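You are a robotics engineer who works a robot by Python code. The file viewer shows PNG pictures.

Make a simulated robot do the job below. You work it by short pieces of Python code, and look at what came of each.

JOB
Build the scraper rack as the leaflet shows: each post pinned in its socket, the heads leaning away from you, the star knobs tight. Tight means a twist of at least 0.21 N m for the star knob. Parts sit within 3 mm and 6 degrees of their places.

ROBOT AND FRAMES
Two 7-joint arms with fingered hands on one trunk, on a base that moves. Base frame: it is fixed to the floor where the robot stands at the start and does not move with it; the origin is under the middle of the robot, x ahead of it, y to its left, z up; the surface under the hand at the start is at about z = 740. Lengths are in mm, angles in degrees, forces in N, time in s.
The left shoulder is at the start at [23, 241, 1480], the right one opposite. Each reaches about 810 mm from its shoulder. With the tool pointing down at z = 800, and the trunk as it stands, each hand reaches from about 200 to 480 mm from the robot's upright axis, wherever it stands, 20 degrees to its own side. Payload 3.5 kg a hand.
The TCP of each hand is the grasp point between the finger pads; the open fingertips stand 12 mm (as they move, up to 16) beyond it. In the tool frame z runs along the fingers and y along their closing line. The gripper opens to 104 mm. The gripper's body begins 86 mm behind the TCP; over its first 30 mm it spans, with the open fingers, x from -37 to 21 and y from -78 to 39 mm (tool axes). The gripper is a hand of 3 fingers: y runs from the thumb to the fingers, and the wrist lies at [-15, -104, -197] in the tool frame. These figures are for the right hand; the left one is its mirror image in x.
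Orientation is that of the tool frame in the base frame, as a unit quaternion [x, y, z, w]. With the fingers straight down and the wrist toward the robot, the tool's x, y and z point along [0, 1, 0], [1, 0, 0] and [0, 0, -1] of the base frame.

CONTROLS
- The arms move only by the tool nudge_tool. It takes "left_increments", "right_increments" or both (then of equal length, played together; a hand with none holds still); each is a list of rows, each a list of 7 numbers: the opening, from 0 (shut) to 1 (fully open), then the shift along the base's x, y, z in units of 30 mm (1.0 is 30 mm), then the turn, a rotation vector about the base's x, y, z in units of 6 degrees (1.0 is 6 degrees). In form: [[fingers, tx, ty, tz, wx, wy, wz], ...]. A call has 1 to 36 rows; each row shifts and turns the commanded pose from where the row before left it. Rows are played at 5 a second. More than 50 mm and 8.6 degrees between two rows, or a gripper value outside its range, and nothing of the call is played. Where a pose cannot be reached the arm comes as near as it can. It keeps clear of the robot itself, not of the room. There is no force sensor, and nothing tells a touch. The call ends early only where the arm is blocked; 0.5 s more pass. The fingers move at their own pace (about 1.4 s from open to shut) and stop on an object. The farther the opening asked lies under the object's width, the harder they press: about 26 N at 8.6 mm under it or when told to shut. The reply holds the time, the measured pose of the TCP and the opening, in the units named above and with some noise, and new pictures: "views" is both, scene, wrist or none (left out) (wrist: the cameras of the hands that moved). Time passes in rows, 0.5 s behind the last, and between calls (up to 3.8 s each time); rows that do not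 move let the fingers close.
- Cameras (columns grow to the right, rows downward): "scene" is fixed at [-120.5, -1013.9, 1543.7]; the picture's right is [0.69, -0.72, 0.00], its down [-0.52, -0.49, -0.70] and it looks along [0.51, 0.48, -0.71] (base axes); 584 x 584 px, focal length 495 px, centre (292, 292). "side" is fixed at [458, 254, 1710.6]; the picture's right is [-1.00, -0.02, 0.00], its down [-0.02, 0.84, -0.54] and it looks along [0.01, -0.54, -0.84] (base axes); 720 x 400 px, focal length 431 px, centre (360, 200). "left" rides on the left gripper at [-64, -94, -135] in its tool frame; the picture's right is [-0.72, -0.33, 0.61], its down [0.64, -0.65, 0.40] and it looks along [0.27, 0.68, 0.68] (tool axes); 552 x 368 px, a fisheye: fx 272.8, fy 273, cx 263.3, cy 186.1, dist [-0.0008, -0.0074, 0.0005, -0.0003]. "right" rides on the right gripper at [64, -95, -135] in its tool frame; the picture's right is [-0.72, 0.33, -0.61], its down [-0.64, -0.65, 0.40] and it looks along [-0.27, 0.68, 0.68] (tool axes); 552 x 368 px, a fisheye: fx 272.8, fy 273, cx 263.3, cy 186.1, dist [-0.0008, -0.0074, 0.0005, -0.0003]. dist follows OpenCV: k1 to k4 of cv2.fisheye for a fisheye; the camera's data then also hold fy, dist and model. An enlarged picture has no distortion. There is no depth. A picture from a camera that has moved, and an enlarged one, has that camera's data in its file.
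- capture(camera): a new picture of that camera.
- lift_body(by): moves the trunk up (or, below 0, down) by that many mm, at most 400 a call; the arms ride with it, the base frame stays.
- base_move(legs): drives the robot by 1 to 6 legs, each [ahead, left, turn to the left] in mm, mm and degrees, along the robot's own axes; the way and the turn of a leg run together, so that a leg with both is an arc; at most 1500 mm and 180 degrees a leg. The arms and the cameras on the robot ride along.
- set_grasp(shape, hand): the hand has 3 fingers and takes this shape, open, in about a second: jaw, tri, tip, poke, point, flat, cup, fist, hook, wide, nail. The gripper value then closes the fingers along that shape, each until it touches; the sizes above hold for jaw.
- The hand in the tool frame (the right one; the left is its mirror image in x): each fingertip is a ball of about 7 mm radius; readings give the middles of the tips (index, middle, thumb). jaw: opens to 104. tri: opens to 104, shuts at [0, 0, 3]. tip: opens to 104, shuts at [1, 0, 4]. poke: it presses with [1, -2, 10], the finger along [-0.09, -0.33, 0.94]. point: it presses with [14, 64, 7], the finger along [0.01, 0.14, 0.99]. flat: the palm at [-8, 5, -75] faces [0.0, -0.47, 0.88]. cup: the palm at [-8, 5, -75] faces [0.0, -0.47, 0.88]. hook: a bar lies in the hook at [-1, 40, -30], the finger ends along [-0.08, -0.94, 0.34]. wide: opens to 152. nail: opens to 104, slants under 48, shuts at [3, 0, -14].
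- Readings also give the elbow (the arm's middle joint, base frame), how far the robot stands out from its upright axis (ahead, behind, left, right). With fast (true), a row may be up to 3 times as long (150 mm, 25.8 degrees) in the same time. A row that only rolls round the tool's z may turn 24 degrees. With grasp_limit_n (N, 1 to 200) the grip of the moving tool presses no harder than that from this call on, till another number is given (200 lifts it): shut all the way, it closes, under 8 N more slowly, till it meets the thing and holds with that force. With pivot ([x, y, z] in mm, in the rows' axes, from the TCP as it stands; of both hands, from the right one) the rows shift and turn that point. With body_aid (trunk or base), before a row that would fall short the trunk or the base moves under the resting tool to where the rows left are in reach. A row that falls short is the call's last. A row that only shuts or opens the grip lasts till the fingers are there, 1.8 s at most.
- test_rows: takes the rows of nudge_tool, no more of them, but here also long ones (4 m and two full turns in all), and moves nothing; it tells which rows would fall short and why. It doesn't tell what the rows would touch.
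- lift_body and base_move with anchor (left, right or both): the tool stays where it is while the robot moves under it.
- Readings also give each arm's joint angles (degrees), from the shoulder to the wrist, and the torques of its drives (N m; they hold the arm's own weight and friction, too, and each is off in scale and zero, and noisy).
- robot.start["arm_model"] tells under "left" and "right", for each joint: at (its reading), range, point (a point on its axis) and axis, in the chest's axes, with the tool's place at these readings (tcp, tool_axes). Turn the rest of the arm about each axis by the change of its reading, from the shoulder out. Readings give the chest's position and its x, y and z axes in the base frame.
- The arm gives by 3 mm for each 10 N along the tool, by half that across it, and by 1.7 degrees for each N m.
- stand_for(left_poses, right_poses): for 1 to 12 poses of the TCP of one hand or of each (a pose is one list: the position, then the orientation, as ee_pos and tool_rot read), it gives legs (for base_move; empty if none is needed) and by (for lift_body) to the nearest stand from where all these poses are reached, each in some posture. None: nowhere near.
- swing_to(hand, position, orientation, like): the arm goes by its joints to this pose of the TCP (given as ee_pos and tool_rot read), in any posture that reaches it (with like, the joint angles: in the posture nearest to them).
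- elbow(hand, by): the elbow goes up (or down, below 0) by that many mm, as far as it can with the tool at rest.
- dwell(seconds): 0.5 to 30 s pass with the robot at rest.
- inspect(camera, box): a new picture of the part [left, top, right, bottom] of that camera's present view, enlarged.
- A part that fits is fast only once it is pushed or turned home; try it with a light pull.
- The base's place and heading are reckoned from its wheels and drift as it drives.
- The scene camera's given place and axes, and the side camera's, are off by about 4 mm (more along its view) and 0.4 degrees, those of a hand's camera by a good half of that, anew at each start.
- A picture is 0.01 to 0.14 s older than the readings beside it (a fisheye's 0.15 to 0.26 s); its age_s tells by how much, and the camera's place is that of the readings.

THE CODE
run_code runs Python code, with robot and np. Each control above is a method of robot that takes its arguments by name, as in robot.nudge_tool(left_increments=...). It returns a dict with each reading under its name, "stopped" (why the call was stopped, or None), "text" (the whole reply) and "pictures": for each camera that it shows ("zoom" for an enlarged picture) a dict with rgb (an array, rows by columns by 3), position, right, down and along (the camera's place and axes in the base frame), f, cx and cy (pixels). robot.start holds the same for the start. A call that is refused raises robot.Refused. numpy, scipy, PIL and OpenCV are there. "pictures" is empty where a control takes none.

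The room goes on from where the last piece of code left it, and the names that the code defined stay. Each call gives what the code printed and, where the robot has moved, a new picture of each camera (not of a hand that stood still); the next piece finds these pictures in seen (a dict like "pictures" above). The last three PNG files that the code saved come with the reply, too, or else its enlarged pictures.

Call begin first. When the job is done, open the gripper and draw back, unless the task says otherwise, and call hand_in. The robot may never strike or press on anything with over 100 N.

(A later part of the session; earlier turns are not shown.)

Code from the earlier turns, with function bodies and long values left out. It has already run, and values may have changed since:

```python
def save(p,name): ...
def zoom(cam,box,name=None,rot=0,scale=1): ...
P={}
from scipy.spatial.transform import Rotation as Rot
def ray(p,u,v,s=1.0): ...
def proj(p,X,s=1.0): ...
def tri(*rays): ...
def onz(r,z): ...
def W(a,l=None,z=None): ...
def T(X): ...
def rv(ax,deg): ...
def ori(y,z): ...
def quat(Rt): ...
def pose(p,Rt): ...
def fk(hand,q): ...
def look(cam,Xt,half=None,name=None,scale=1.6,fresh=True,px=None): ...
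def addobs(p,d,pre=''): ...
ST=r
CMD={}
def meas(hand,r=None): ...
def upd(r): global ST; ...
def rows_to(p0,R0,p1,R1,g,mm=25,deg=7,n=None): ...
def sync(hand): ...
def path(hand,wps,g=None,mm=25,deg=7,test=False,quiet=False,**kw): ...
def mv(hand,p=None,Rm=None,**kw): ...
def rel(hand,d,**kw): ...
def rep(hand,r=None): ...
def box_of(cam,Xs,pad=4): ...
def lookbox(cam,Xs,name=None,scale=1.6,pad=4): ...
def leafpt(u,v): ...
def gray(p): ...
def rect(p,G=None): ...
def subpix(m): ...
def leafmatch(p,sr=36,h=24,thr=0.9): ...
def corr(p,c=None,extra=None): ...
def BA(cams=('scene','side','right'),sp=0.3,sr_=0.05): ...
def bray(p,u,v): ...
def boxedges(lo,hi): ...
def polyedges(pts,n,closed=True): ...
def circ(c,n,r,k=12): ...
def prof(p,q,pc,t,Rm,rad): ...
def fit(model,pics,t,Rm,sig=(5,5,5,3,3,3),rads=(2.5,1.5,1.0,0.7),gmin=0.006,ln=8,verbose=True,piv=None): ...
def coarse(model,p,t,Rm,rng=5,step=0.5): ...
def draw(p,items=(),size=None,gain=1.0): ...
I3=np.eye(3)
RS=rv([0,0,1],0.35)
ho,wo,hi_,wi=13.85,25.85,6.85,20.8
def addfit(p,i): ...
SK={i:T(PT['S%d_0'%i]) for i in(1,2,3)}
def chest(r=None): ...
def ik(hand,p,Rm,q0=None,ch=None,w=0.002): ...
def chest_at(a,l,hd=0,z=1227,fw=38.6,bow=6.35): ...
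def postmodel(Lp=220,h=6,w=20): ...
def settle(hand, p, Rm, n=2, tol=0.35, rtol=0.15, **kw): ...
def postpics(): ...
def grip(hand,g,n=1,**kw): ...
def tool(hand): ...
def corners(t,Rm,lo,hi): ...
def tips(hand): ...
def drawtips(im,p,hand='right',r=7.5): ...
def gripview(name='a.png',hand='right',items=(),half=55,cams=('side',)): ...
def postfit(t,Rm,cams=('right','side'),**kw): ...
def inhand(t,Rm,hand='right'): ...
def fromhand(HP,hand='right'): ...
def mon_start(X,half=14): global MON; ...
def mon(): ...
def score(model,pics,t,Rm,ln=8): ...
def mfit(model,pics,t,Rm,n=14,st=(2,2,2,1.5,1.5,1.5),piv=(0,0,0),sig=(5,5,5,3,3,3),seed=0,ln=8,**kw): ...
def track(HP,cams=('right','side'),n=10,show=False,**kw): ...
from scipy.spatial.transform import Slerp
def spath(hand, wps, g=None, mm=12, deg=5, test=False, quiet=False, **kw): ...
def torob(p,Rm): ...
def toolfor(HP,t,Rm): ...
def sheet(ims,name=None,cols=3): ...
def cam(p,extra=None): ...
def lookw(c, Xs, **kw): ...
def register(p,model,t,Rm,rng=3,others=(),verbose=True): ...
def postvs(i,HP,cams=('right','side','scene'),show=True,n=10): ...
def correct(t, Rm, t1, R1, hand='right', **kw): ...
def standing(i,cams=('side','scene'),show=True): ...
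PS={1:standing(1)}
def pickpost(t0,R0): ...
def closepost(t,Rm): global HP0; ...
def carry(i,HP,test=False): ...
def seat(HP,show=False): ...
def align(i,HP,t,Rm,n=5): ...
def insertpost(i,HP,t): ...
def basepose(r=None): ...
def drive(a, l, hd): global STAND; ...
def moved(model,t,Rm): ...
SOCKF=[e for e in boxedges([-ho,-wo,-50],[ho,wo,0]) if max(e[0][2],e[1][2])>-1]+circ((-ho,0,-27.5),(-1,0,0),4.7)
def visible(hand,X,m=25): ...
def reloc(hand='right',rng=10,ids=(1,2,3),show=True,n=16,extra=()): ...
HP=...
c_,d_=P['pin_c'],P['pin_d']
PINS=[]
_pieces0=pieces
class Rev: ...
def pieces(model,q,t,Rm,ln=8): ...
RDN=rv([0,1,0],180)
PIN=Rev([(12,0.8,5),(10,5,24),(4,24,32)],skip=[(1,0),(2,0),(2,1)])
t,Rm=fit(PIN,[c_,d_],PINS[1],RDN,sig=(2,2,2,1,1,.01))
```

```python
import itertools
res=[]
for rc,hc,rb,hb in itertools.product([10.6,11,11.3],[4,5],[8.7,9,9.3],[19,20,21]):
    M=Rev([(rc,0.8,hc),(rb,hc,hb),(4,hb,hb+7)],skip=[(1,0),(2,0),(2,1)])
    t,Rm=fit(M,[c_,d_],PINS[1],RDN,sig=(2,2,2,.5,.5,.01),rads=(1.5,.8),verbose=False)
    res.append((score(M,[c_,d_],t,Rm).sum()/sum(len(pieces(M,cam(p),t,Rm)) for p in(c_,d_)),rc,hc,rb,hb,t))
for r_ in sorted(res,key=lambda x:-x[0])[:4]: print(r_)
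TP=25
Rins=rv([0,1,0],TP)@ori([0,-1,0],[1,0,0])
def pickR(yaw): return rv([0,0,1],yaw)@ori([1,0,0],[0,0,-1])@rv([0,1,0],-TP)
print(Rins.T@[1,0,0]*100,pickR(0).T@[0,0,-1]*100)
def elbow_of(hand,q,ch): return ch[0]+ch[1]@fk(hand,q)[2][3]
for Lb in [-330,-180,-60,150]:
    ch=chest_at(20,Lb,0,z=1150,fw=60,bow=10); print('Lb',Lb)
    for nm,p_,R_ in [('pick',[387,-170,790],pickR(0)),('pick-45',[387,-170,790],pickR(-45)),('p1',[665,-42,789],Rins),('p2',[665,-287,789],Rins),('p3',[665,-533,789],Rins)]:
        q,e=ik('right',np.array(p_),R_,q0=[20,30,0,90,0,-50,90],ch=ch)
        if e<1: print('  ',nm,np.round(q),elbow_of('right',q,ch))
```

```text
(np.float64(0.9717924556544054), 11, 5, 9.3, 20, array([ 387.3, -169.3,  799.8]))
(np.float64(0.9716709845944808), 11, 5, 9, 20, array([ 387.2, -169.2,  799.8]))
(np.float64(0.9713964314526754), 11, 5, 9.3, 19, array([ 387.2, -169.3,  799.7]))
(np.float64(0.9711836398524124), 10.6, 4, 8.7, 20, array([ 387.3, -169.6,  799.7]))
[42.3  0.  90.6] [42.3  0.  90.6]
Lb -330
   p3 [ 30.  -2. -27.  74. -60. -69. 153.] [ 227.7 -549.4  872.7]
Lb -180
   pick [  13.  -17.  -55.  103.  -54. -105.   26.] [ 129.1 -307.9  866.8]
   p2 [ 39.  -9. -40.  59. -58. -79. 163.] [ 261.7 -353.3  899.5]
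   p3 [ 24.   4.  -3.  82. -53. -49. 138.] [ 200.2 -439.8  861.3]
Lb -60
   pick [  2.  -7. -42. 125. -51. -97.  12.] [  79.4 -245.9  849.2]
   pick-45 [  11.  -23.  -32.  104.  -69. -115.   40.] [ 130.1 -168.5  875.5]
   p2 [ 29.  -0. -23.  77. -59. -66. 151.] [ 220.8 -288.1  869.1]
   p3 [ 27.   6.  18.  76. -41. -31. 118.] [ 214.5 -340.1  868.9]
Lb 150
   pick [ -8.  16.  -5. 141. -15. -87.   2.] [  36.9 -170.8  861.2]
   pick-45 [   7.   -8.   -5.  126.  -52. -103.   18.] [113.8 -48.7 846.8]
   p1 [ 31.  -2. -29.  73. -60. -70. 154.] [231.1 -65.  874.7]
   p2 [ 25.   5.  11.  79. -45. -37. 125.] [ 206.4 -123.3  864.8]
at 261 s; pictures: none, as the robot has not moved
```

```python
PIN=Rev([(10.9,0.8,4.6),(9,4.6,20),(4,20,27)],skip=[(1,0),(2,0),(2,1)])
for i in range(3):
    PINS[i],_=fit(PIN,[c_,d_],PINS[i]+[0,0,1],RDN,sig=(2,2,2,.3,.3,.01),rads=(1.5,.8))
wps=[([540,-520,960],ori([0.3,1,0],[0.7,-0.2,-0.7])),([420,-500,940],pickR(20))]
assert spath('right',wps,test=True)
spath('right',wps,g=0.36,mm=20,deg=7)
drive(50,-20,0)
r=upd(robot.lift_body(by=-45)); 
for h in('left','right'): sync(h); rep(h)
print(ST['chest position'],ST['chest axes'])
```

```text
fit t [386.99, -119.58, 800.08] rot [0.0, -179.77, -0.01] shift [-0.12, 0.03, 0.11, 0.01, 0.23, 0.0] [('scene', 30, 51, 0.18), ('side', 33, 47, 0.12)]
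fit t [387.23, -169.4, 800.08] rot [-0.0, -179.86, -0.28] shift [-0.24, 0.13, 0.36, 0.18, 0.14, -0.0] [('scene', 29, 51, 0.15), ('side', 30, 49, 0.14)]
fit t [387.6, -218.81, 799.57] rot [0.0, -179.64, -0.21] shift [-0.18, 0.19, -0.06, 0.13, 0.36, 0.0] [('scene', 31, 51, 0.11), ('side', 23, 49, 0.17)]
14 every row is in reach
right p=[ 418.7 -498.2  939.5] w=38.2 q=[66, 40, -84, 138, 20, -106, 57] tq=[8.34, 2.11, 5.53, 2.14, -0.57, -0.04, 0.04] zc=1226.8 | err=[-1.3  1.8 -0.5] rot=[0.01, -0.03, -0.25]
base [ 49.7 -14.1   0. ] -0.5 None [459.0, 267.0, 507.0, 473.0]
right p=[ 446.8 -175.9  940.8] w=38.2 q=[66, 40, -84, 138, 20, -106, 57] tq=[8.3, 1.45, 5.67, 2.14, -0.5, -0.03, 0.02] zc=1226.8 | err=[-2.4  1.4  0.8] rot=[0.01, 0.02, -0.01]
left p=[184.5 425.7 775.6] w=30.6 q=[-66, 14, 45, 129, 73, -38, -38] tq=[-6.5, 1.4, 3.4, 3.15, 0.2, 0.47, 0.04] zc=1180.6 | err=[0. 0. 0.] rot=[0.0, 0.0, 0.0]
right p=[ 446.3 -176.9  896.1] w=38.2 q=[41, 32, -58, 141, 4, -113, 33] tq=[7.26, 2.01, 4.22, 2.75, -0.52, 0.33, 0.06] zc=1180.6 | err=[0. 0. 0.] rot=[0.0, 0.0, 0.0]
[90.2, -49.9, 1180.6] [[0.9176, -0.3691, -0.1476], [0.3732, 0.9278, 0.0], [0.1369, -0.0551, 0.989]]
at 269 s; pictures: scene, right, left, side
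```

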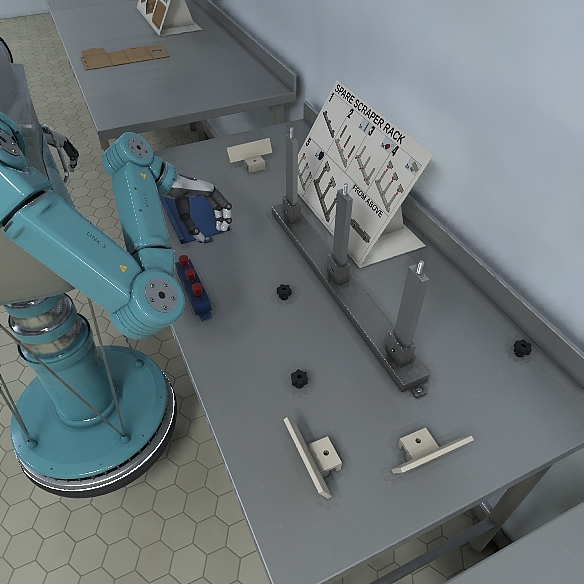

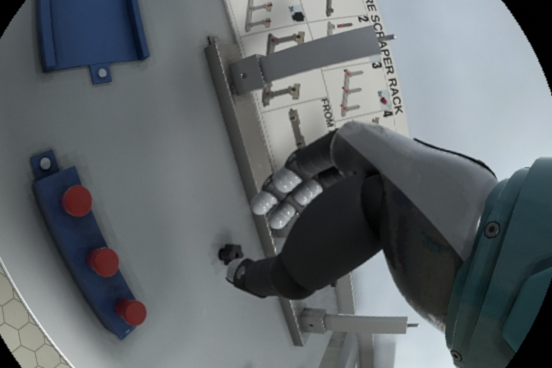

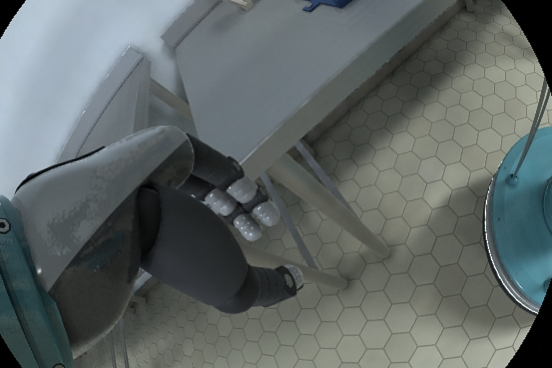

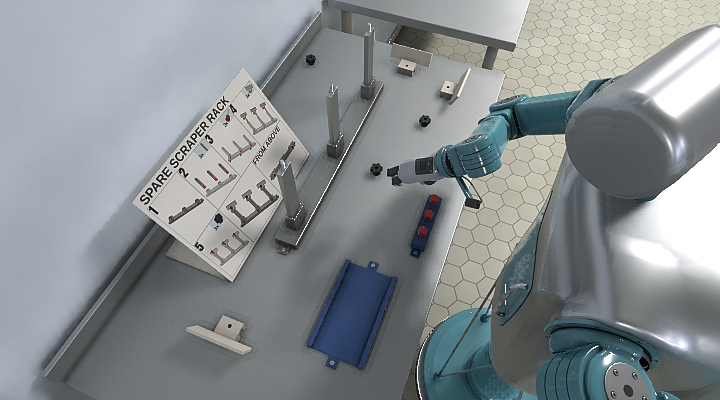

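```python
upd(robot.dwell(seconds=0.5))
_=reloc(rng=12,ids=(1,3))
for i in range(3):
    p=lookw('right',corners(PINS[i],I3,[-18,-18,-35],[18,18,8])); t1=coarse(PIN,p,PINS[i],RDN); t1,_=fit(PIN,[p],t1,RDN,sig=(2,2,.01,.01,.01,.01),verbose=False); print(t1-PINS[i])
GD=11.5
def pingrasp(i,yaw):
    R_=pickR(yaw); c=PINS[i]+[0,0,-GD]; return torob(c-R_@np.array([-2.0,0,3.6]),R_)
for yaw in (20,40,60):
    p_,R_=pingrasp(2,yaw); pi_,Ri_=torob([640,-533,790],Rins)
    print(yaw,end=' '); spath('right',[(p_+[0,0,45],R_),(p_,R_),(p_+[0,0,60],R_),([520,-330,880],rv([0,1,0],-30)@pickR(-30)),([600,-480,830],Ri_),(pi_,Ri_),(pi_+[30,0,0],Ri_)],test=True)
```

```text
seen shift [-1.   4.7  1.1] yaw 0.25 [60.3 62.4]
[0.9 1.4 0.2]
[ 0.9  1.6 -0.2]
[ 1.1  0.6 -0.3]
20 29 right hand would fall short: row 2, 3, 7 (row 2: joint 4 at its end (1 is at the shoulder); short by 20.0 mm and 0.0 degrees; another posture of the arm reaches the last pose; with body_aid the robot looks for a place from which the rows are in reach)
40 31 right hand would fall short: row 1, 2, 3, 7 (row 1: joint 4 at its end (1 is at the shoulder); short by 8.0 mm and 2.0 degrees; another posture of the arm reaches the last pose; with body_aid the robot looks for a place from which the rows are in reach)
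60 36 right hand would fall short: row 2, 3, 4, 5, 6, 10 (row 2: joint 4 at its end (1 is at the shoulder); short by 14.0 mm and 6.0 degrees; another posture of the arm reaches the last pose; with body_aid the robot looks for a place from which the rows are in reach)
at 269 s; pictures: scene, side, s018.png
```

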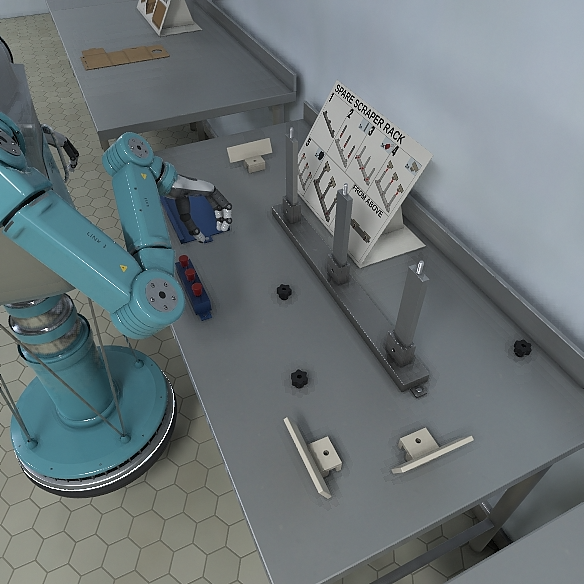

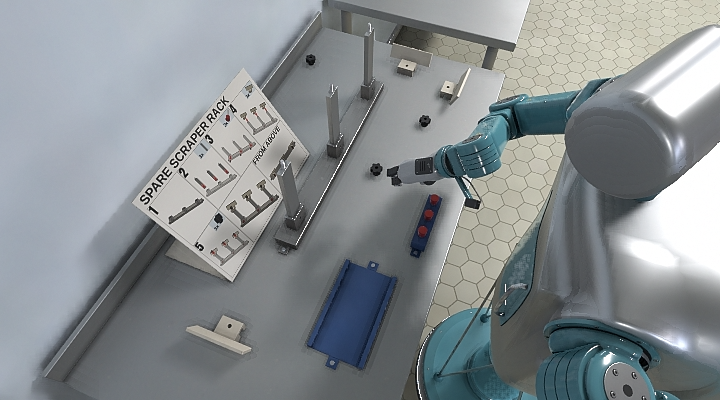

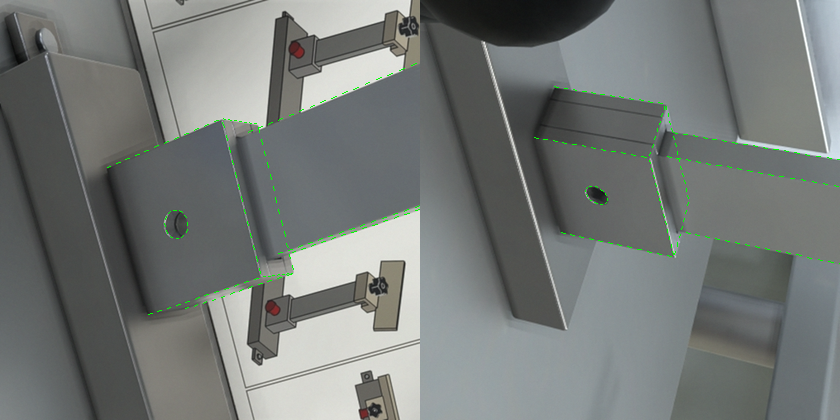

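```python
for i in (0,1,2):
  for yaw in (-20,0,20):
    p_,R_=pingrasp(i,yaw); pi_,Ri_=torob([640,-533,790],Rins)
    print(i,yaw,end=' '); rows=[]
    spath('right',[(p_+[0,0,40],R_),(p_,R_),(p_+[0,0,40],R_),([520,-330,860],rv([0,1,0],-30)@pickR(-30)),([600,-480,830],Ri_),(pi_,Ri_),(pi_+[30,0,0],Ri_)],test=True)
```

```text
0 -20 28 every row is in reach
0 0 26 every row is in reach
0 20 27 right hand would fall short: row 3 (row 3: the arm would meet the robot's body; short by 12.0 mm and 0.0 degrees; another posture of the arm reaches the last pose; with body_aid the robot looks for a place from which the rows are in reach)
1 -20 27 every row is in reach
1 0 25 every row is in reach
1 20 27 every row is in reach
2 -20 26 every row is in reach
2 0 25 every row is in reach
2 20 27 right hand would fall short: row 2, 3 (row 2: joint 4 at its end (1 is at the shoulder); short by 11.0 mm and 0.0 degrees; another posture of the arm reaches the last pose; with body_aid the robot looks for a place from which the rows are in reach)
at 269 s; pictures: scene, side
```

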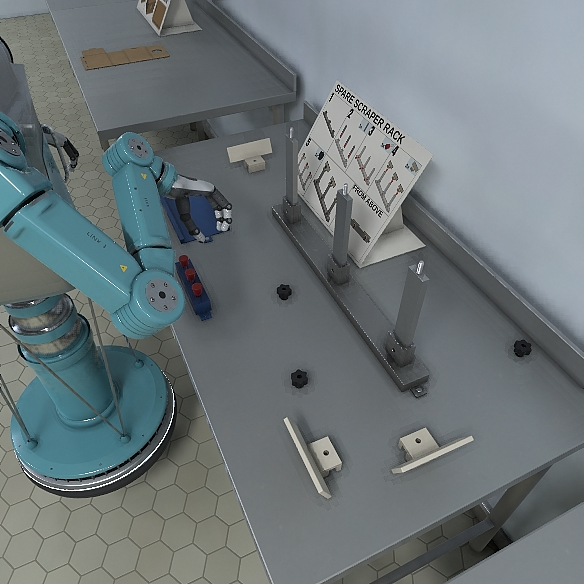

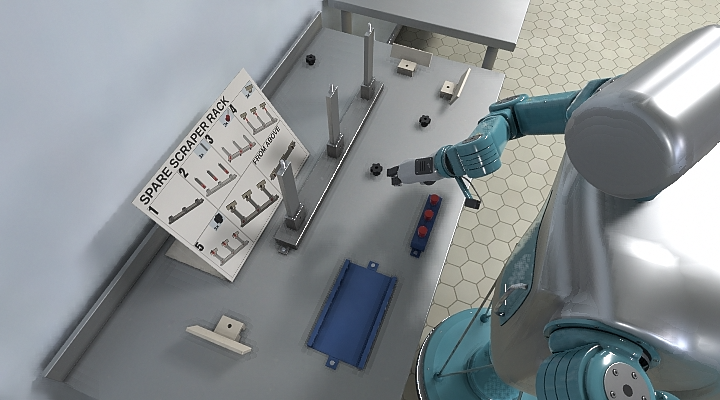

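```python
GD=13.0
def pinseen(i):
    p=lookw('right',corners(PINS[i],I3,[-18,-18,-35],[18,18,8])); t1=coarse(PIN,p,PINS[i],RDN,rng=4); t1,_=fit(PIN,[p],t1,RDN,sig=(2,2,.01,.01,.01,.01),rads=(1.5,1,.7),verbose=False); print('pin seen',t1-PINS[i]); return t1,p
def pingrasp(c,yaw):
    R_=pickR(yaw); return torob(c+[0,0,-GD]-R_@np.array([-2.0,0.8,3.6]),R_)
def approachpin(i,yaw):
    p_,R_=pingrasp(PINS[i],yaw)
    spath('right',[(p_+[0,0,38],R_)],g=0.33,mm=15,deg=7); upd(robot.dwell(seconds=0.5))
    t1,p=pinseen(i); p_,R_=pingrasp(t1,yaw)
    settle('right',p_+[0,0,38],R_,tol=0.6,rtol=0.5)
    spath('right',[(CMD['right'][0]+[0,0,-38],None)],mm=7); upd(robot.dwell(seconds=0.5))
    t1,p=pinseen(i); p_,R_=pingrasp(t1,yaw); print('to go',p_-meas('right')[0])
    return t1,p_,R_
t1,p_,R_=approachpin(2,0)
_=gripview(items=[(PIN,t1,RDN)],half=40,cams=('side','scene'))
```

```text
right p=[ 390.5 -216.8  825.6] w=34.7 q=[21, 33, -58, 139, -17, -115, 43] tq=[4.75, 1.66, 3.21, 3.97, -0.52, 0.06, -0.01] zc=1180.3 | err=[ 2.   1.1 -2.1] rot=[0.04, 0.16, 0.23]
pin seen [ 1.3  2.7 -1.6]
settled [ 390.1 -213.6  825.2] off [ 0.3  1.5 -1. ] [-0.12, 0.13, 0.23] cmd-off [-1.5 -1.2  1. ]
right p=[ 389.9 -214.5  788.1] w=34.7 q=[17, 32, -58, 133, -21, -108, 45] tq=[3.71, 2.56, 3.18, 4.11, -0.53, 0.19, 0.05] zc=1182.1 | err=[ 1.2  0.2 -0.1] rot=[-0.3, -0.06, 0.12]
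pin seen [ 0.3  0.7 -1.3]
to go [-1.1 -2.6  0.3]
at 276 s; pictures: scene, right, side, s019.png
```

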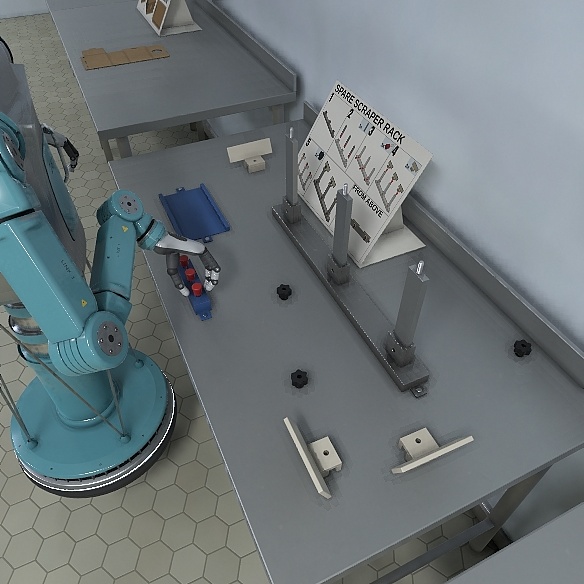

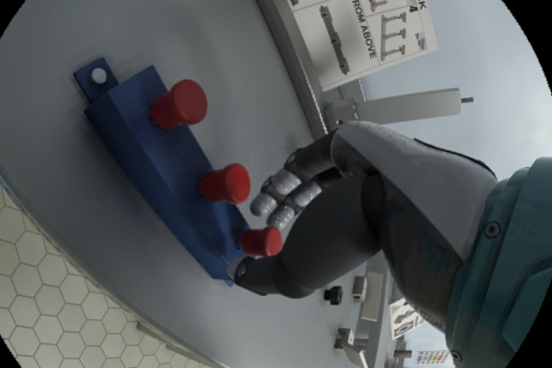

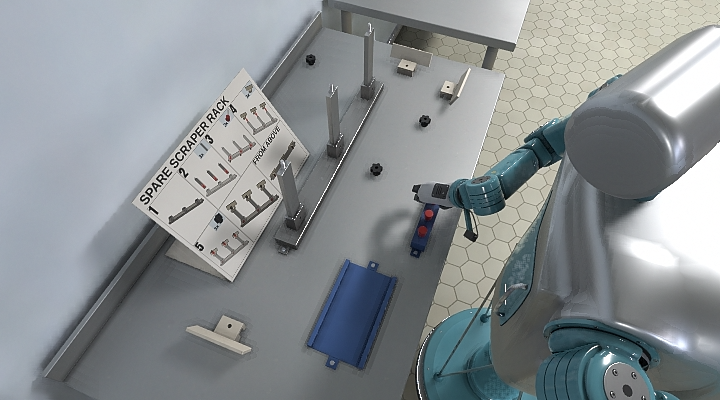

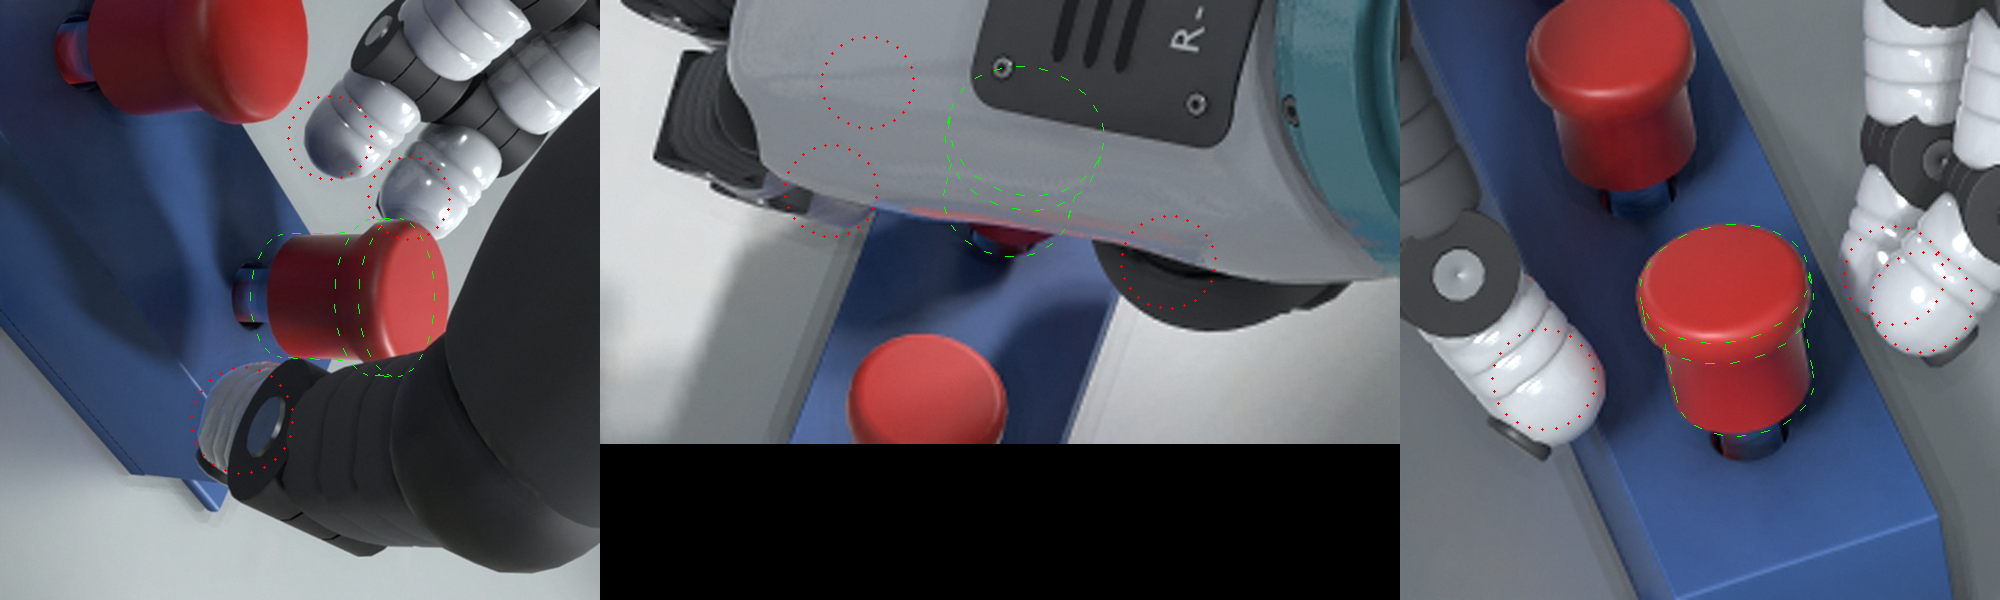

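```python
class Multi:
    def __init__(s,items): s.items=items
    def __call__(s,c,ln):
        out=[]
        for m,t,Rm in s.items:
            pc=pieces(m,{'position':c},np.array(t,float),Rm,ln)
            if len(pc): out.append(pc@Rm.T+t)
        return np.concatenate(out)
HOLD=[e for e in boxedges([-17.9,-74.4,-27],[17.9,74.4,0]) if max(e[0][2],e[1][2])>-1]
tH,RH=fit(HOLD,[c_,d_],[387.3,-169.4,771],RS,sig=(1,1,1,.1,.1,1))
PINK=Rev([(10.9,0.8,4.6),(9,4.6,20)],skip=[(1,0)])
LEFT=[0,1,2]
def pinseen(i,show=False):
    M=Multi([(PINK,PINS[j],RDN) for j in LEFT]+[(HOLD,tH,RH)])
    ps=[lookw('right',corners(tH,I3,[-20,-76,-10],[20,76,32])),lookw('right',corners(PINS[i],I3,[-18,-18,-35],[18,18,8]))]
    t,Rm=mfit(M,ps,[0,0,0],I3,n=14,st=(1.5,1.5,1.5,0,0,0),sig=(3,3,3,.02,.02,.02),piv=PINS[i],verbose=False); d=t+Rm@PINS[i]-PINS[i]; print('pins seen',d)
    if show: sheet([draw(p,[(M,t,Rm)],size=600,gain=1.4) for p in ps])
    return PINS[i]+d,ps
t1,ps=pinseen(2,True); p_,R_=pingrasp(t1,0); print('to go',p_-meas('right')[0])
```

```text
fit t [387.1, -169.36, 770.34] rot [-0.0, 0.06, 0.19] shift [-0.2, 0.04, -0.66, -0.0, 0.06, -0.16] [('scene', 45, 55, 0.09), ('side', 18, 52, 0.16)]
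pins seen [-0.3  2.6 -0.4]
to go [-1.7 -0.7  1.3]
at 276 s; pictures: s020.png
```

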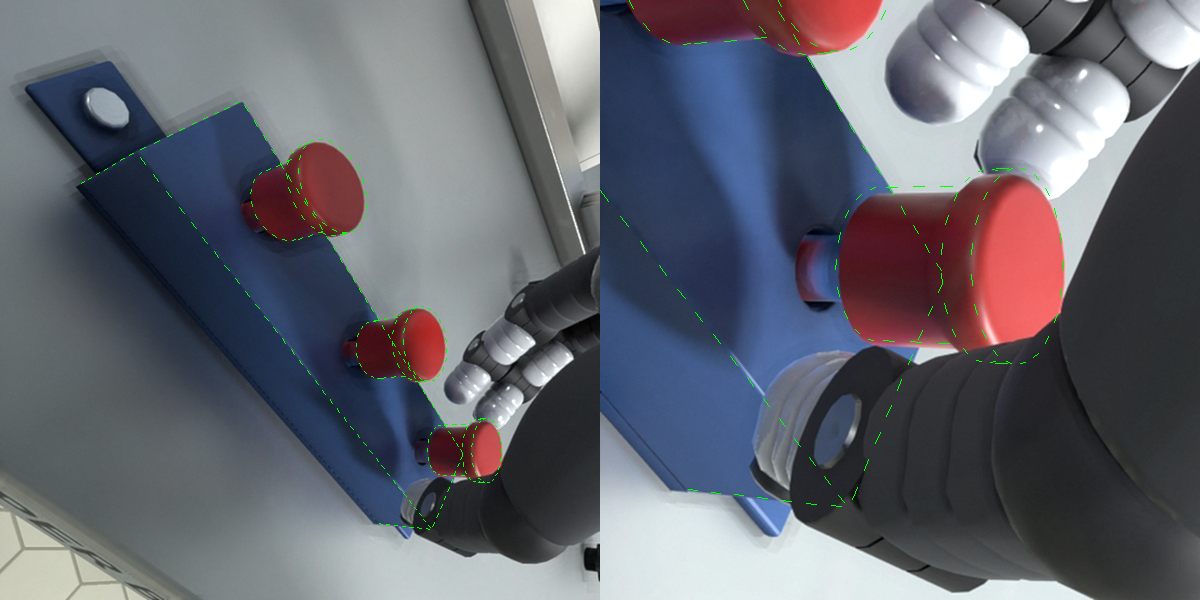

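```python
spath('right',[(CMD['right'][0]+(p_-meas('right')[0]),None)],mm=2); upd(robot.dwell(seconds=0.5))
t1,ps=pinseen(2); p_,R_=pingrasp(t1,0); print('to go',p_-meas('right')[0])
grip('right',0.15,3); print(ST['right_fingertips'])
grip('right',0.09,3); upd(robot.dwell(seconds=0.5)); print(ST['right_fingertips'])
tp,_=tool('right'); a=lookw('right',corners(tp,I3,[-30]*3,[30]*3)); b=lookw('scene',corners(tp,I3,[-30]*3,[30]*3))
sheet([draw(a,size=600,gain=1.4),draw(b,size=600,gain=1.4)])
```

```text
right p=[ 388.7 -214.6  788.6] w=34.7 q=[17, 33, -58, 134, -21, -108, 45] tq=[3.69, 2.71, 3.2, 4.36, -0.54, 0.22, 0.06] zc=1182.1 | err=[ 1.7  0.9 -0.9] rot=[-0.3, -0.06, 0.12]
pins seen [ 0.1  3.3 -0.9]
to go [-0.1  0.1  0.4]
right p=[ 388.7 -214.7  788.5] w=14.9 q=[17, 33, -58, 134, -21, -108, 45] tq=[4.16, 2.43, 3.2, 4.19, -0.53, 0.1, 0.01] zc=1182.1 | err=[ 1.8  0.8 -1. ] rot=[-0.14, -0.07, -0.04]
[[5.9, 12.9, 4.2], [-11.2, 15.1, 4.4], [-0.5, -14.3, 3.8]]
right p=[ 388.7 -214.7  788.5] w=12.4 q=[17, 33, -58, 134, -21, -108, 45] tq=[4.03, 2.32, 3.24, 4.2, -0.52, 0.14, 0.02] zc=1182.1 | err=[ 1.8  0.8 -1. ] rot=[-0.14, -0.07, -0.04]
[[6.9, 10.3, 4.2], [-11.0, 13.4, 4.2], [0.2, -12.7, 2.0]]
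at 282 s; pictures: scene, right, side, s021.png
```

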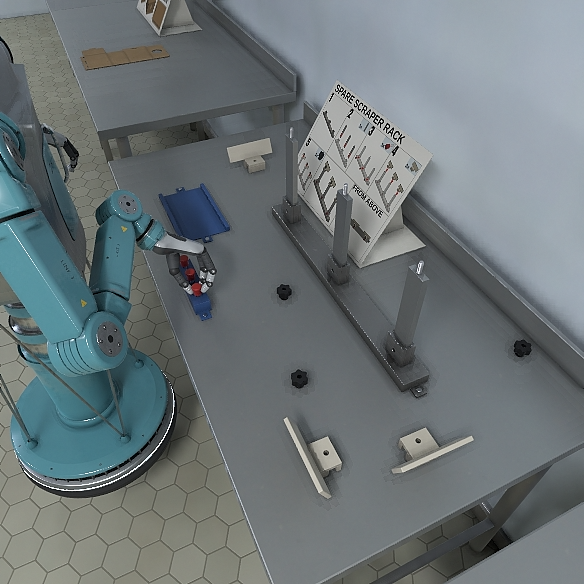

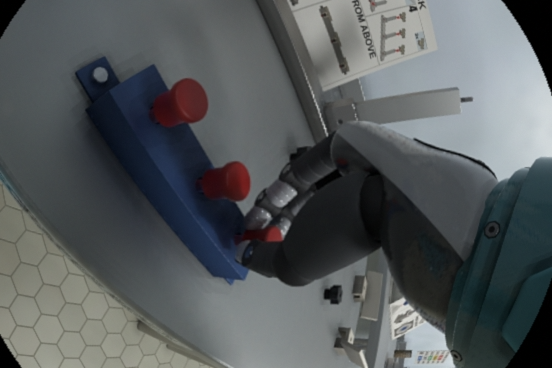

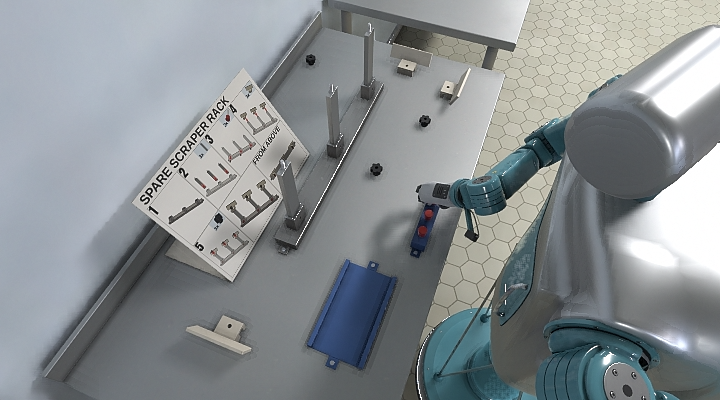

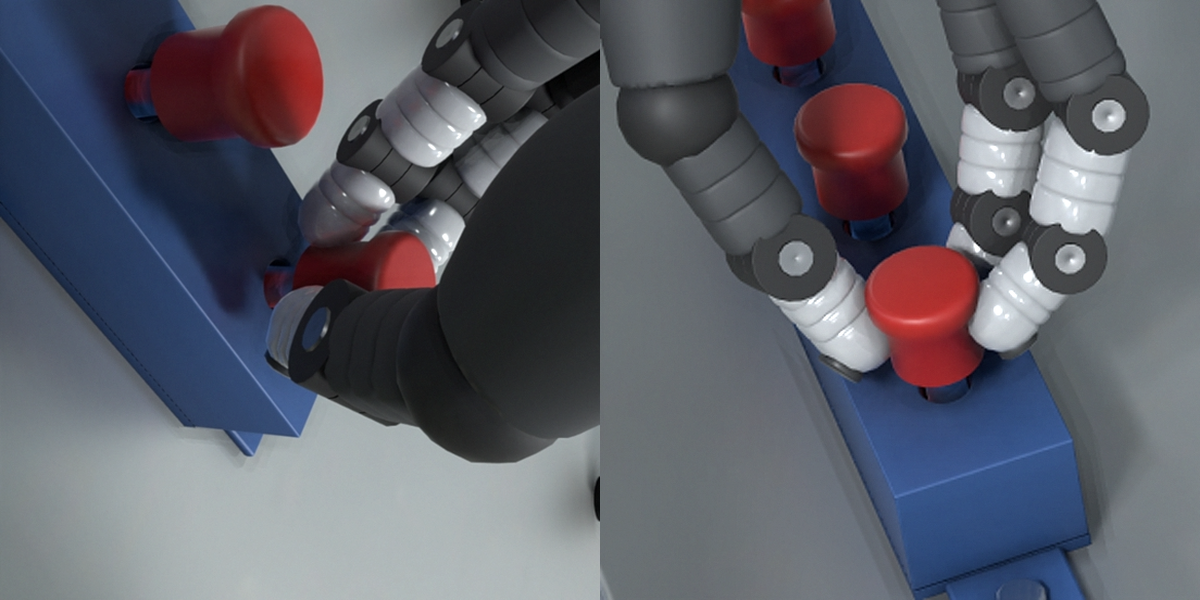

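```python
def closeup(cams=('right','scene'),h=32,size=480,dz=-10):
    tp,_=tool('right'); ps=[lookw(c,corners(tp+[0,0,dz],I3,[-h]*3,[h]*3)) for c in cams]; return ps,[draw(p,size=size if p['cam']!='side' else int(size*1.8),gain=1.4) for p in ps]
spath('right',[(CMD['right'][0]+[0,0,18],None)],mm=4); upd(robot.dwell(seconds=0.5)); print(ST['right_fingertips'])
ps,ims=closeup(); sheet(ims)
```

```text
right p=[ 388.8 -213.9  806.8] w=12.6 q=[18, 32, -58, 136, -20, -111, 43] tq=[4.12, 1.9, 3.38, 4.06, -0.58, 0.09, -0.02] zc=1182.1 | err=[ 1.9  1.6 -0.7] rot=[-0.15, -0.03, 0.11]
[[5.7, 10.6, 2.9], [-11.4, 13.5, 3.2], [-0.2, -11.9, 1.8]]
at 284 s; pictures: scene, right, side, s022.png
```

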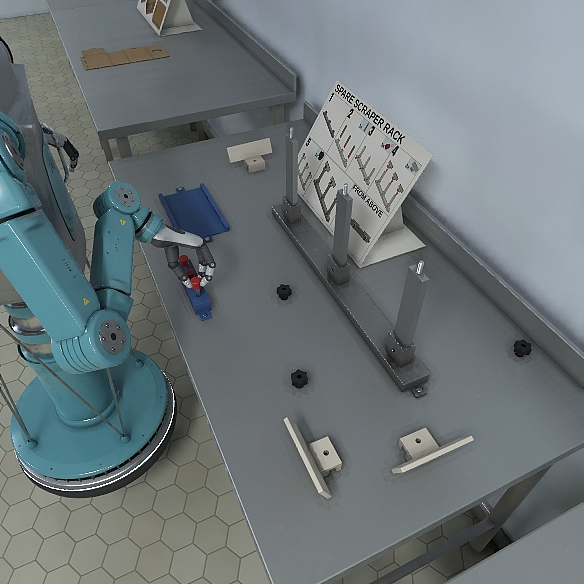

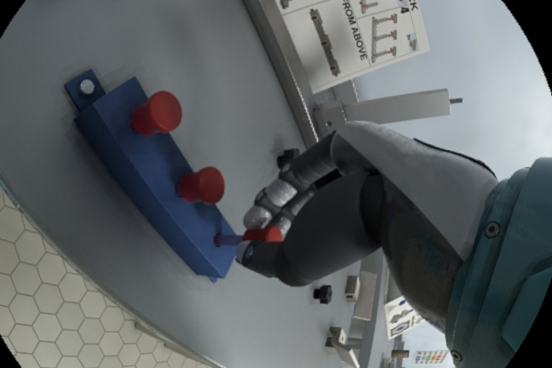

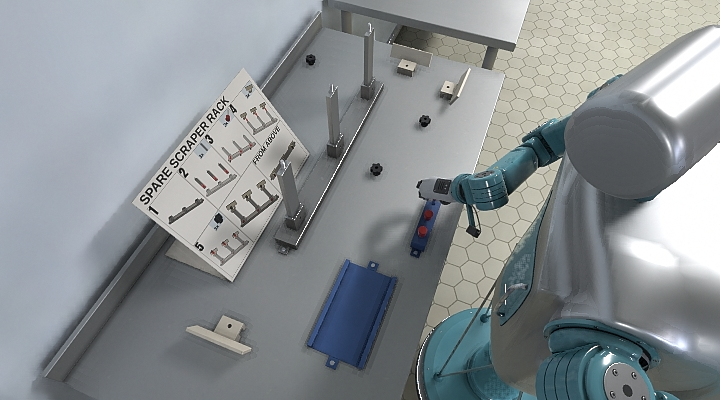

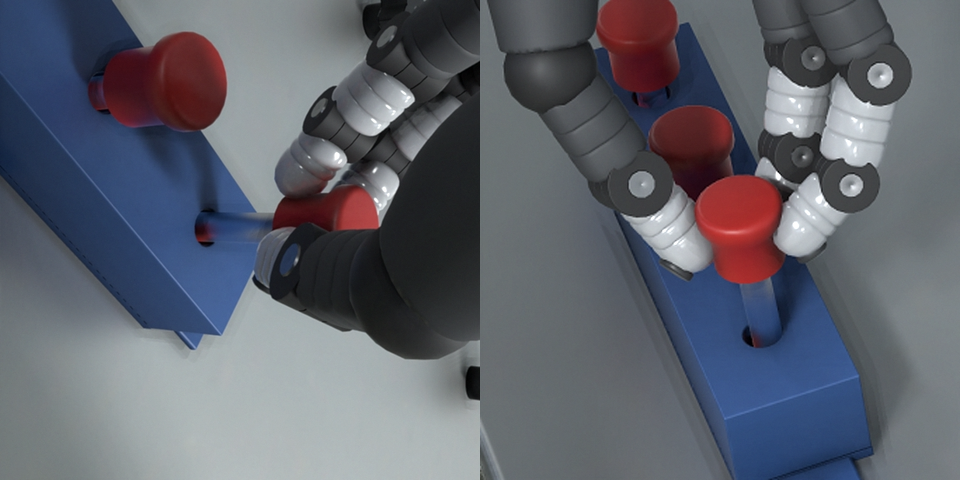

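```python
spath('right',[(CMD['right'][0]+[0,0,22],None)],mm=4); upd(robot.dwell(seconds=0.5)); print(ST['right_fingertips'])
ps,ims=closeup(h=30,size=700,dz=-15); sheet(ims); LEFT=[0,1]
```

```text
right p=[ 387.1 -214.3  829.1] w=11.3 q=[20, 31, -56, 140, -19, -115, 40] tq=[4.57, 1.45, 3.27, 3.88, -0.51, 0.21, 0.04] zc=1182.1 | err=[ 0.2  1.1 -0.4] rot=[-0.14, -0.07, -0.04]
[[6.2, 10.6, 2.7], [-11.4, 13.5, 3.2], [-0.7, -13.0, 2.9]]
at 286 s; pictures: scene, right, side, s023.png
```

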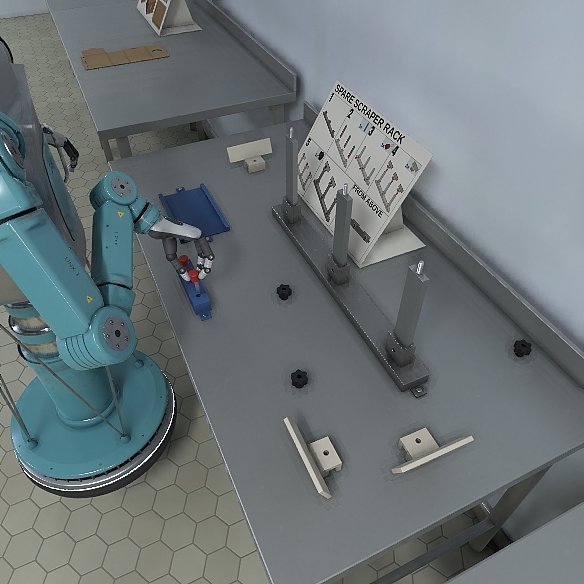

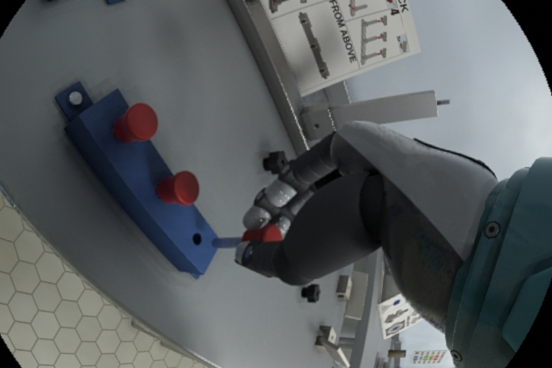

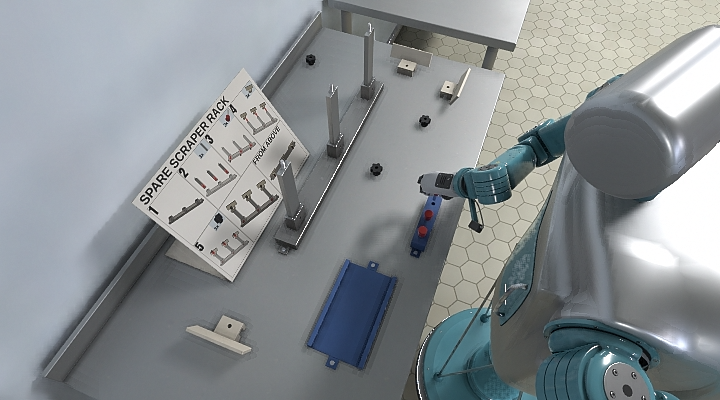

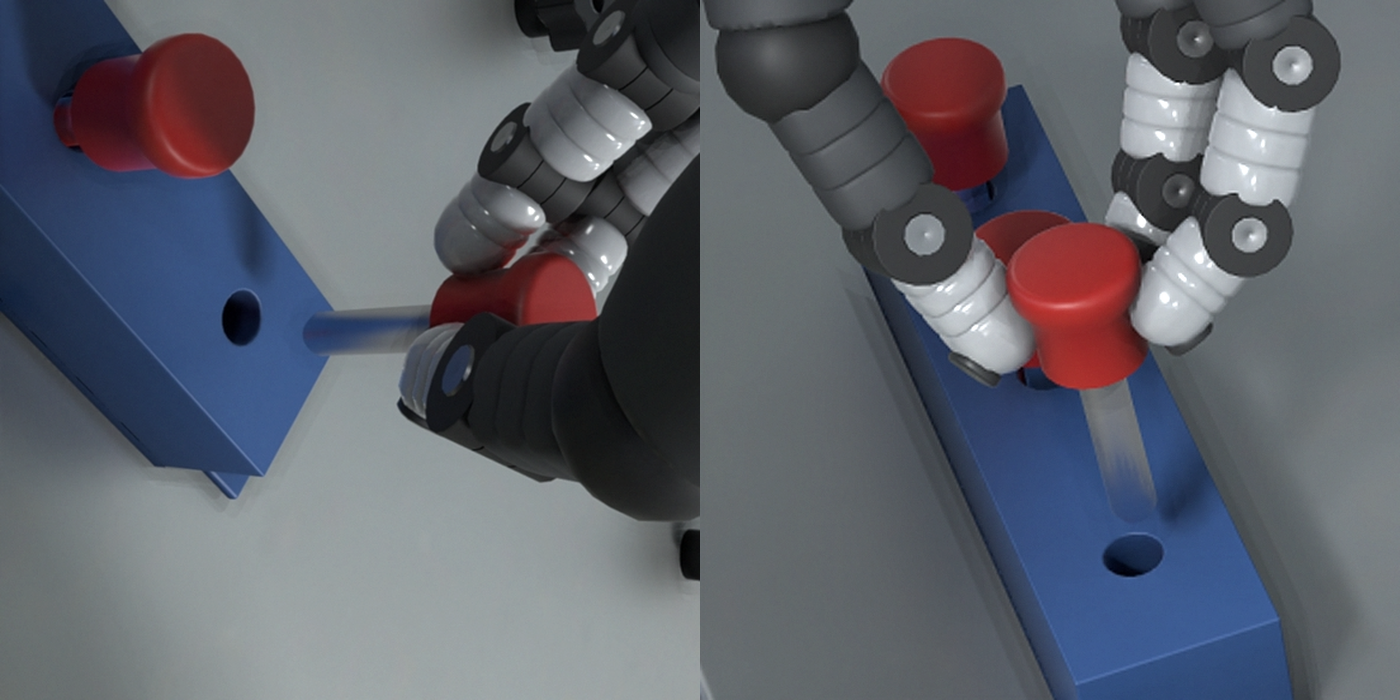

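```python
a,b=ps
M=Multi([(PINK,PINS[j],RDN) for j in LEFT]+[(HOLD,tH,RH)]); w_=lookw('right',corners(tH,I3,[-20,-76,-10],[20,76,32]))
t,Rm=mfit(M,[w_,a],[0,2,0],I3,n=10,st=(1.5,1.5,1.5,0,0,0),sig=(3,3,3,.02,.02,.02),piv=PINS[2],verbose=False); a['shift']=-(t+Rm@PINS[2]-PINS[2]); print(a['shift'])
def rr(p,u,v,size): return ray(cam(p),u,v,size/p['rgb'].shape[1])
tip,e=tri(rr(a,309,334,700),rr(b,435,510,700)); print(tip,e)
top,e=tri(rr(a,572,303,700),rr(b,373,262,700)); print(top,e,np.linalg.norm(tip-top))
def axisR(d,ref=RDN):
    d=np.array(d,float)/np.linalg.norm(d); z=ref[:,2]; v=np.cross(z,d); s=np.linalg.norm(v)
    return ref if s<1e-9 else Rot.from_rotvec(v/s*np.arctan2(s,z@d)).as_matrix()@ref
PL=55
PINF=Rev([(10.8,0.8,4.6),(8.8,4.6,20),(4,20,PL-2),(2.8,PL-2,PL)],skip=[(1,0),(2,0),(3,0)])
t,Rm=mfit(PINF,[a,b],top,axisR(tip-top),n=16,st=(.7,.7,.7,2,2,0),sig=(2,2,2,5,5,5),piv=[0,0,20])
print(Rm[:,2]*100)
sheet([draw(p,[(PINF,t,Rm)],size=700,gain=1.4) for p in (a,b)])
HP=inhand(t-a['shift'],Rm); print(HP[0],HP[1][:,2]*100)
```

```text
[-0.8 -2.7  0.6]
[ 387.6 -223.4  784.8] [0.7 0.7]
[ 388.1 -218.1  839.7] [1.5 1.5] 55.17966652718031
fit t [386.42, -218.45, 839.43] rot [-0.55, 178.08, -9.58] shift [-0.04, -0.01, -0.07, -0.17, -0.0, 0.8] [('right', 41, 72, 0.17), ('scene', 52, 76, 0.09)]
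[  2.9 -10.7 -99.4]
[-8.1  1.8 -8.1] [32.2  3.1 94.6]
at 286 s; pictures: s024.png
```

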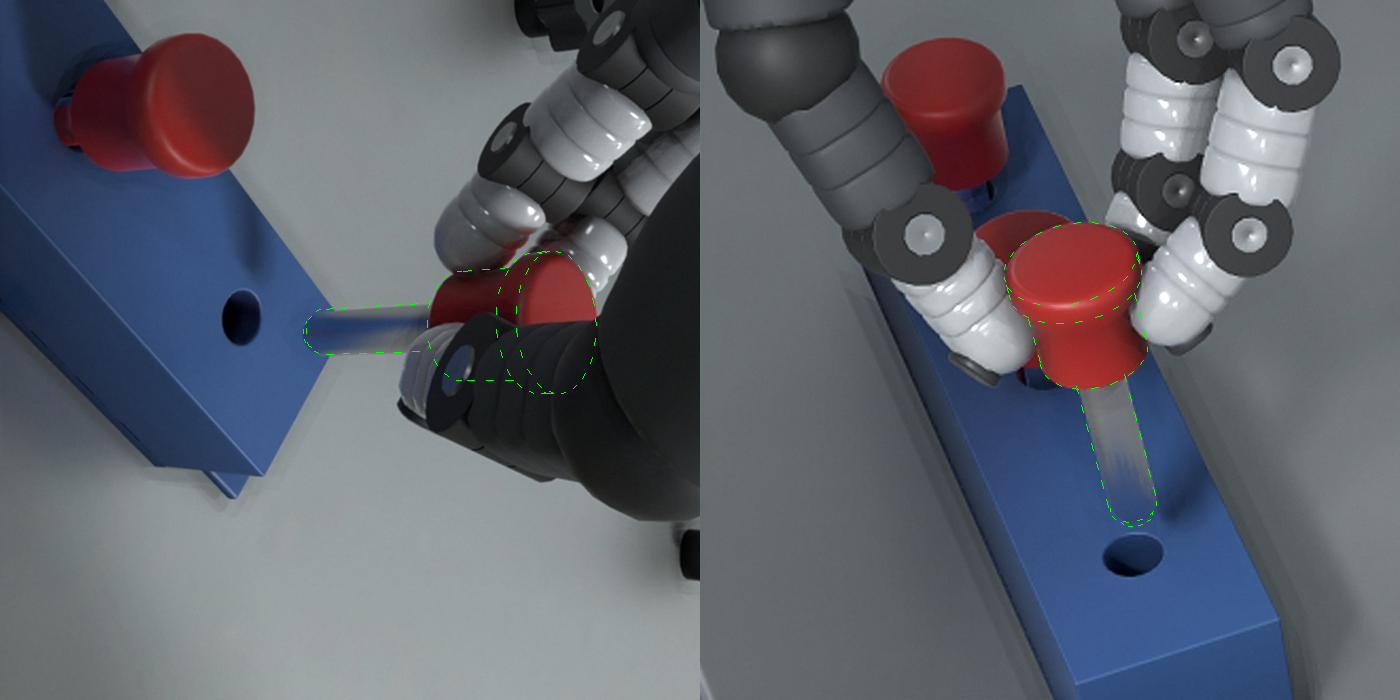

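```python
def holeof(i): return SK[i]+RS@[-ho,0,-27.5]
AXP=RS@np.array([1,0,0.])
def pinpose(i,HP,gap,roll=3):
    tR0=rv([1,0,0],roll)@Rins; d=tR0@HP[1][:,2]; dR=axisR(AXP,np.stack([d,d,d],1)*0+axisR(d,I3))@axisR(d,I3).T; tR=dR@tR0
    top=holeof(i)-AXP*(PL+gap); return torob(top-tR@HP[0],tR)
def pinvs(i,HP,cams=('right','scene','side'),show=True,n=14,st=(.8,.8,.8,2,2,0)):
    t,Rm=fromhand(HP); ps=[]
    for c in cams:
        w_=lookw(c,corners(SK[i],RS,[-18,-30,-52],[18,30,5]),pad=3)
        a=lookw(c,corners(holeof(i),RS,[-3,-12,-12],[3,12,12])+corners(t,Rm,[-13,-13,-3],[13,13,PL]),pad=2)
        register(w_,SOCKF,SK[i],RS,others=[a],rng=4); ps.append(a)
    if 'right' in cams: t=t+ps[0]['shift']
    dep=(t+Rm[:,2]*PL-holeof(i))@AXP
    model=PINF if dep<0 else Rev([(10.8,0.8,4.6),(8.8,4.6,20),(4,20,max(20.5,PL-dep-1))],skip=[(1,0),(2,0),(2,1)])
    t,Rm=mfit(model,ps,t,Rm,n=n,st=st,sig=(2,2,2,5,5,5),piv=[0,0,20],verbose=False)
    sh=ps[0]['shift'] if 'right' in cams else 0
    H=inhand(t-sh,Rm); tip=t+Rm[:,2]*PL
    print('\ntip-hole',np.round(tip-holeof(i),2).tolist(),'axis deg (L,z)',np.round(np.degrees((Rm[:,2]-AXP)[1:]),1).tolist(),'in tool',H[0],H[1][:,2]*100,'score',score(model,ps,t,Rm))
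    if show: sheet([draw(p,[(SOCKF,SK[i],RS),(model,t,Rm)],size=520 if p['cam']!='side' else 800,gain=1.6) for p in ps])
    return H,t,Rm
def carrypin(i,HP,test=False):
    p1,R1=pinpose(i,HP,15); p0,R0=CMD['right']; Rh=Slerp([0,1],Rot.from_matrix([R0,R1]))([0.1,0.5]).as_matrix()
    wps=[(p0+[40,0,25],Rh[0]),(np.array([520,(p0[1]+p1[1])/2,880]),Rh[1]),(p1+[-25,0,45],R1),(p1,R1)]
    if not spath('right',wps+[(p1+[50,0,0],R1)],test=True): return False
    if not test: spath('right',wps,mm=16,deg=6); upd(robot.dwell(seconds=0.5))
    return True
if carrypin(3,HP): print(ST['right_elbow']); HP,t,Rm=pinvs(3,HP)
```

```text
21 every row is in reach
right p=[ 624.3 -532.9  792.3] w=12.6 q=[14, 11, 22, 77, -32, -18, 123] tq=[6.3, 5.91, 1.67, 5.61, -0.12, 0.61, -0.08] zc=1182.2 | err=[ 2.   0.6 -1.1] rot=[-0.1, -0.0, 0.13]
[45.8, -366.3, 889.0]
reg right [0.3 0.1 0.4]; reg scene [-0.2 -0.   0. ]; reg side [-0.  -0.   0.3]; 
tip-hole [-13.83, 2.16, -4.72] axis deg (L,z) [1.9, -3.3] in tool [-9.1  2.1 -8.9] [26.8  0.4 96.3] score [55.  58.9 63.5]
at 294 s; pictures: scene, right, side, s025.png
```

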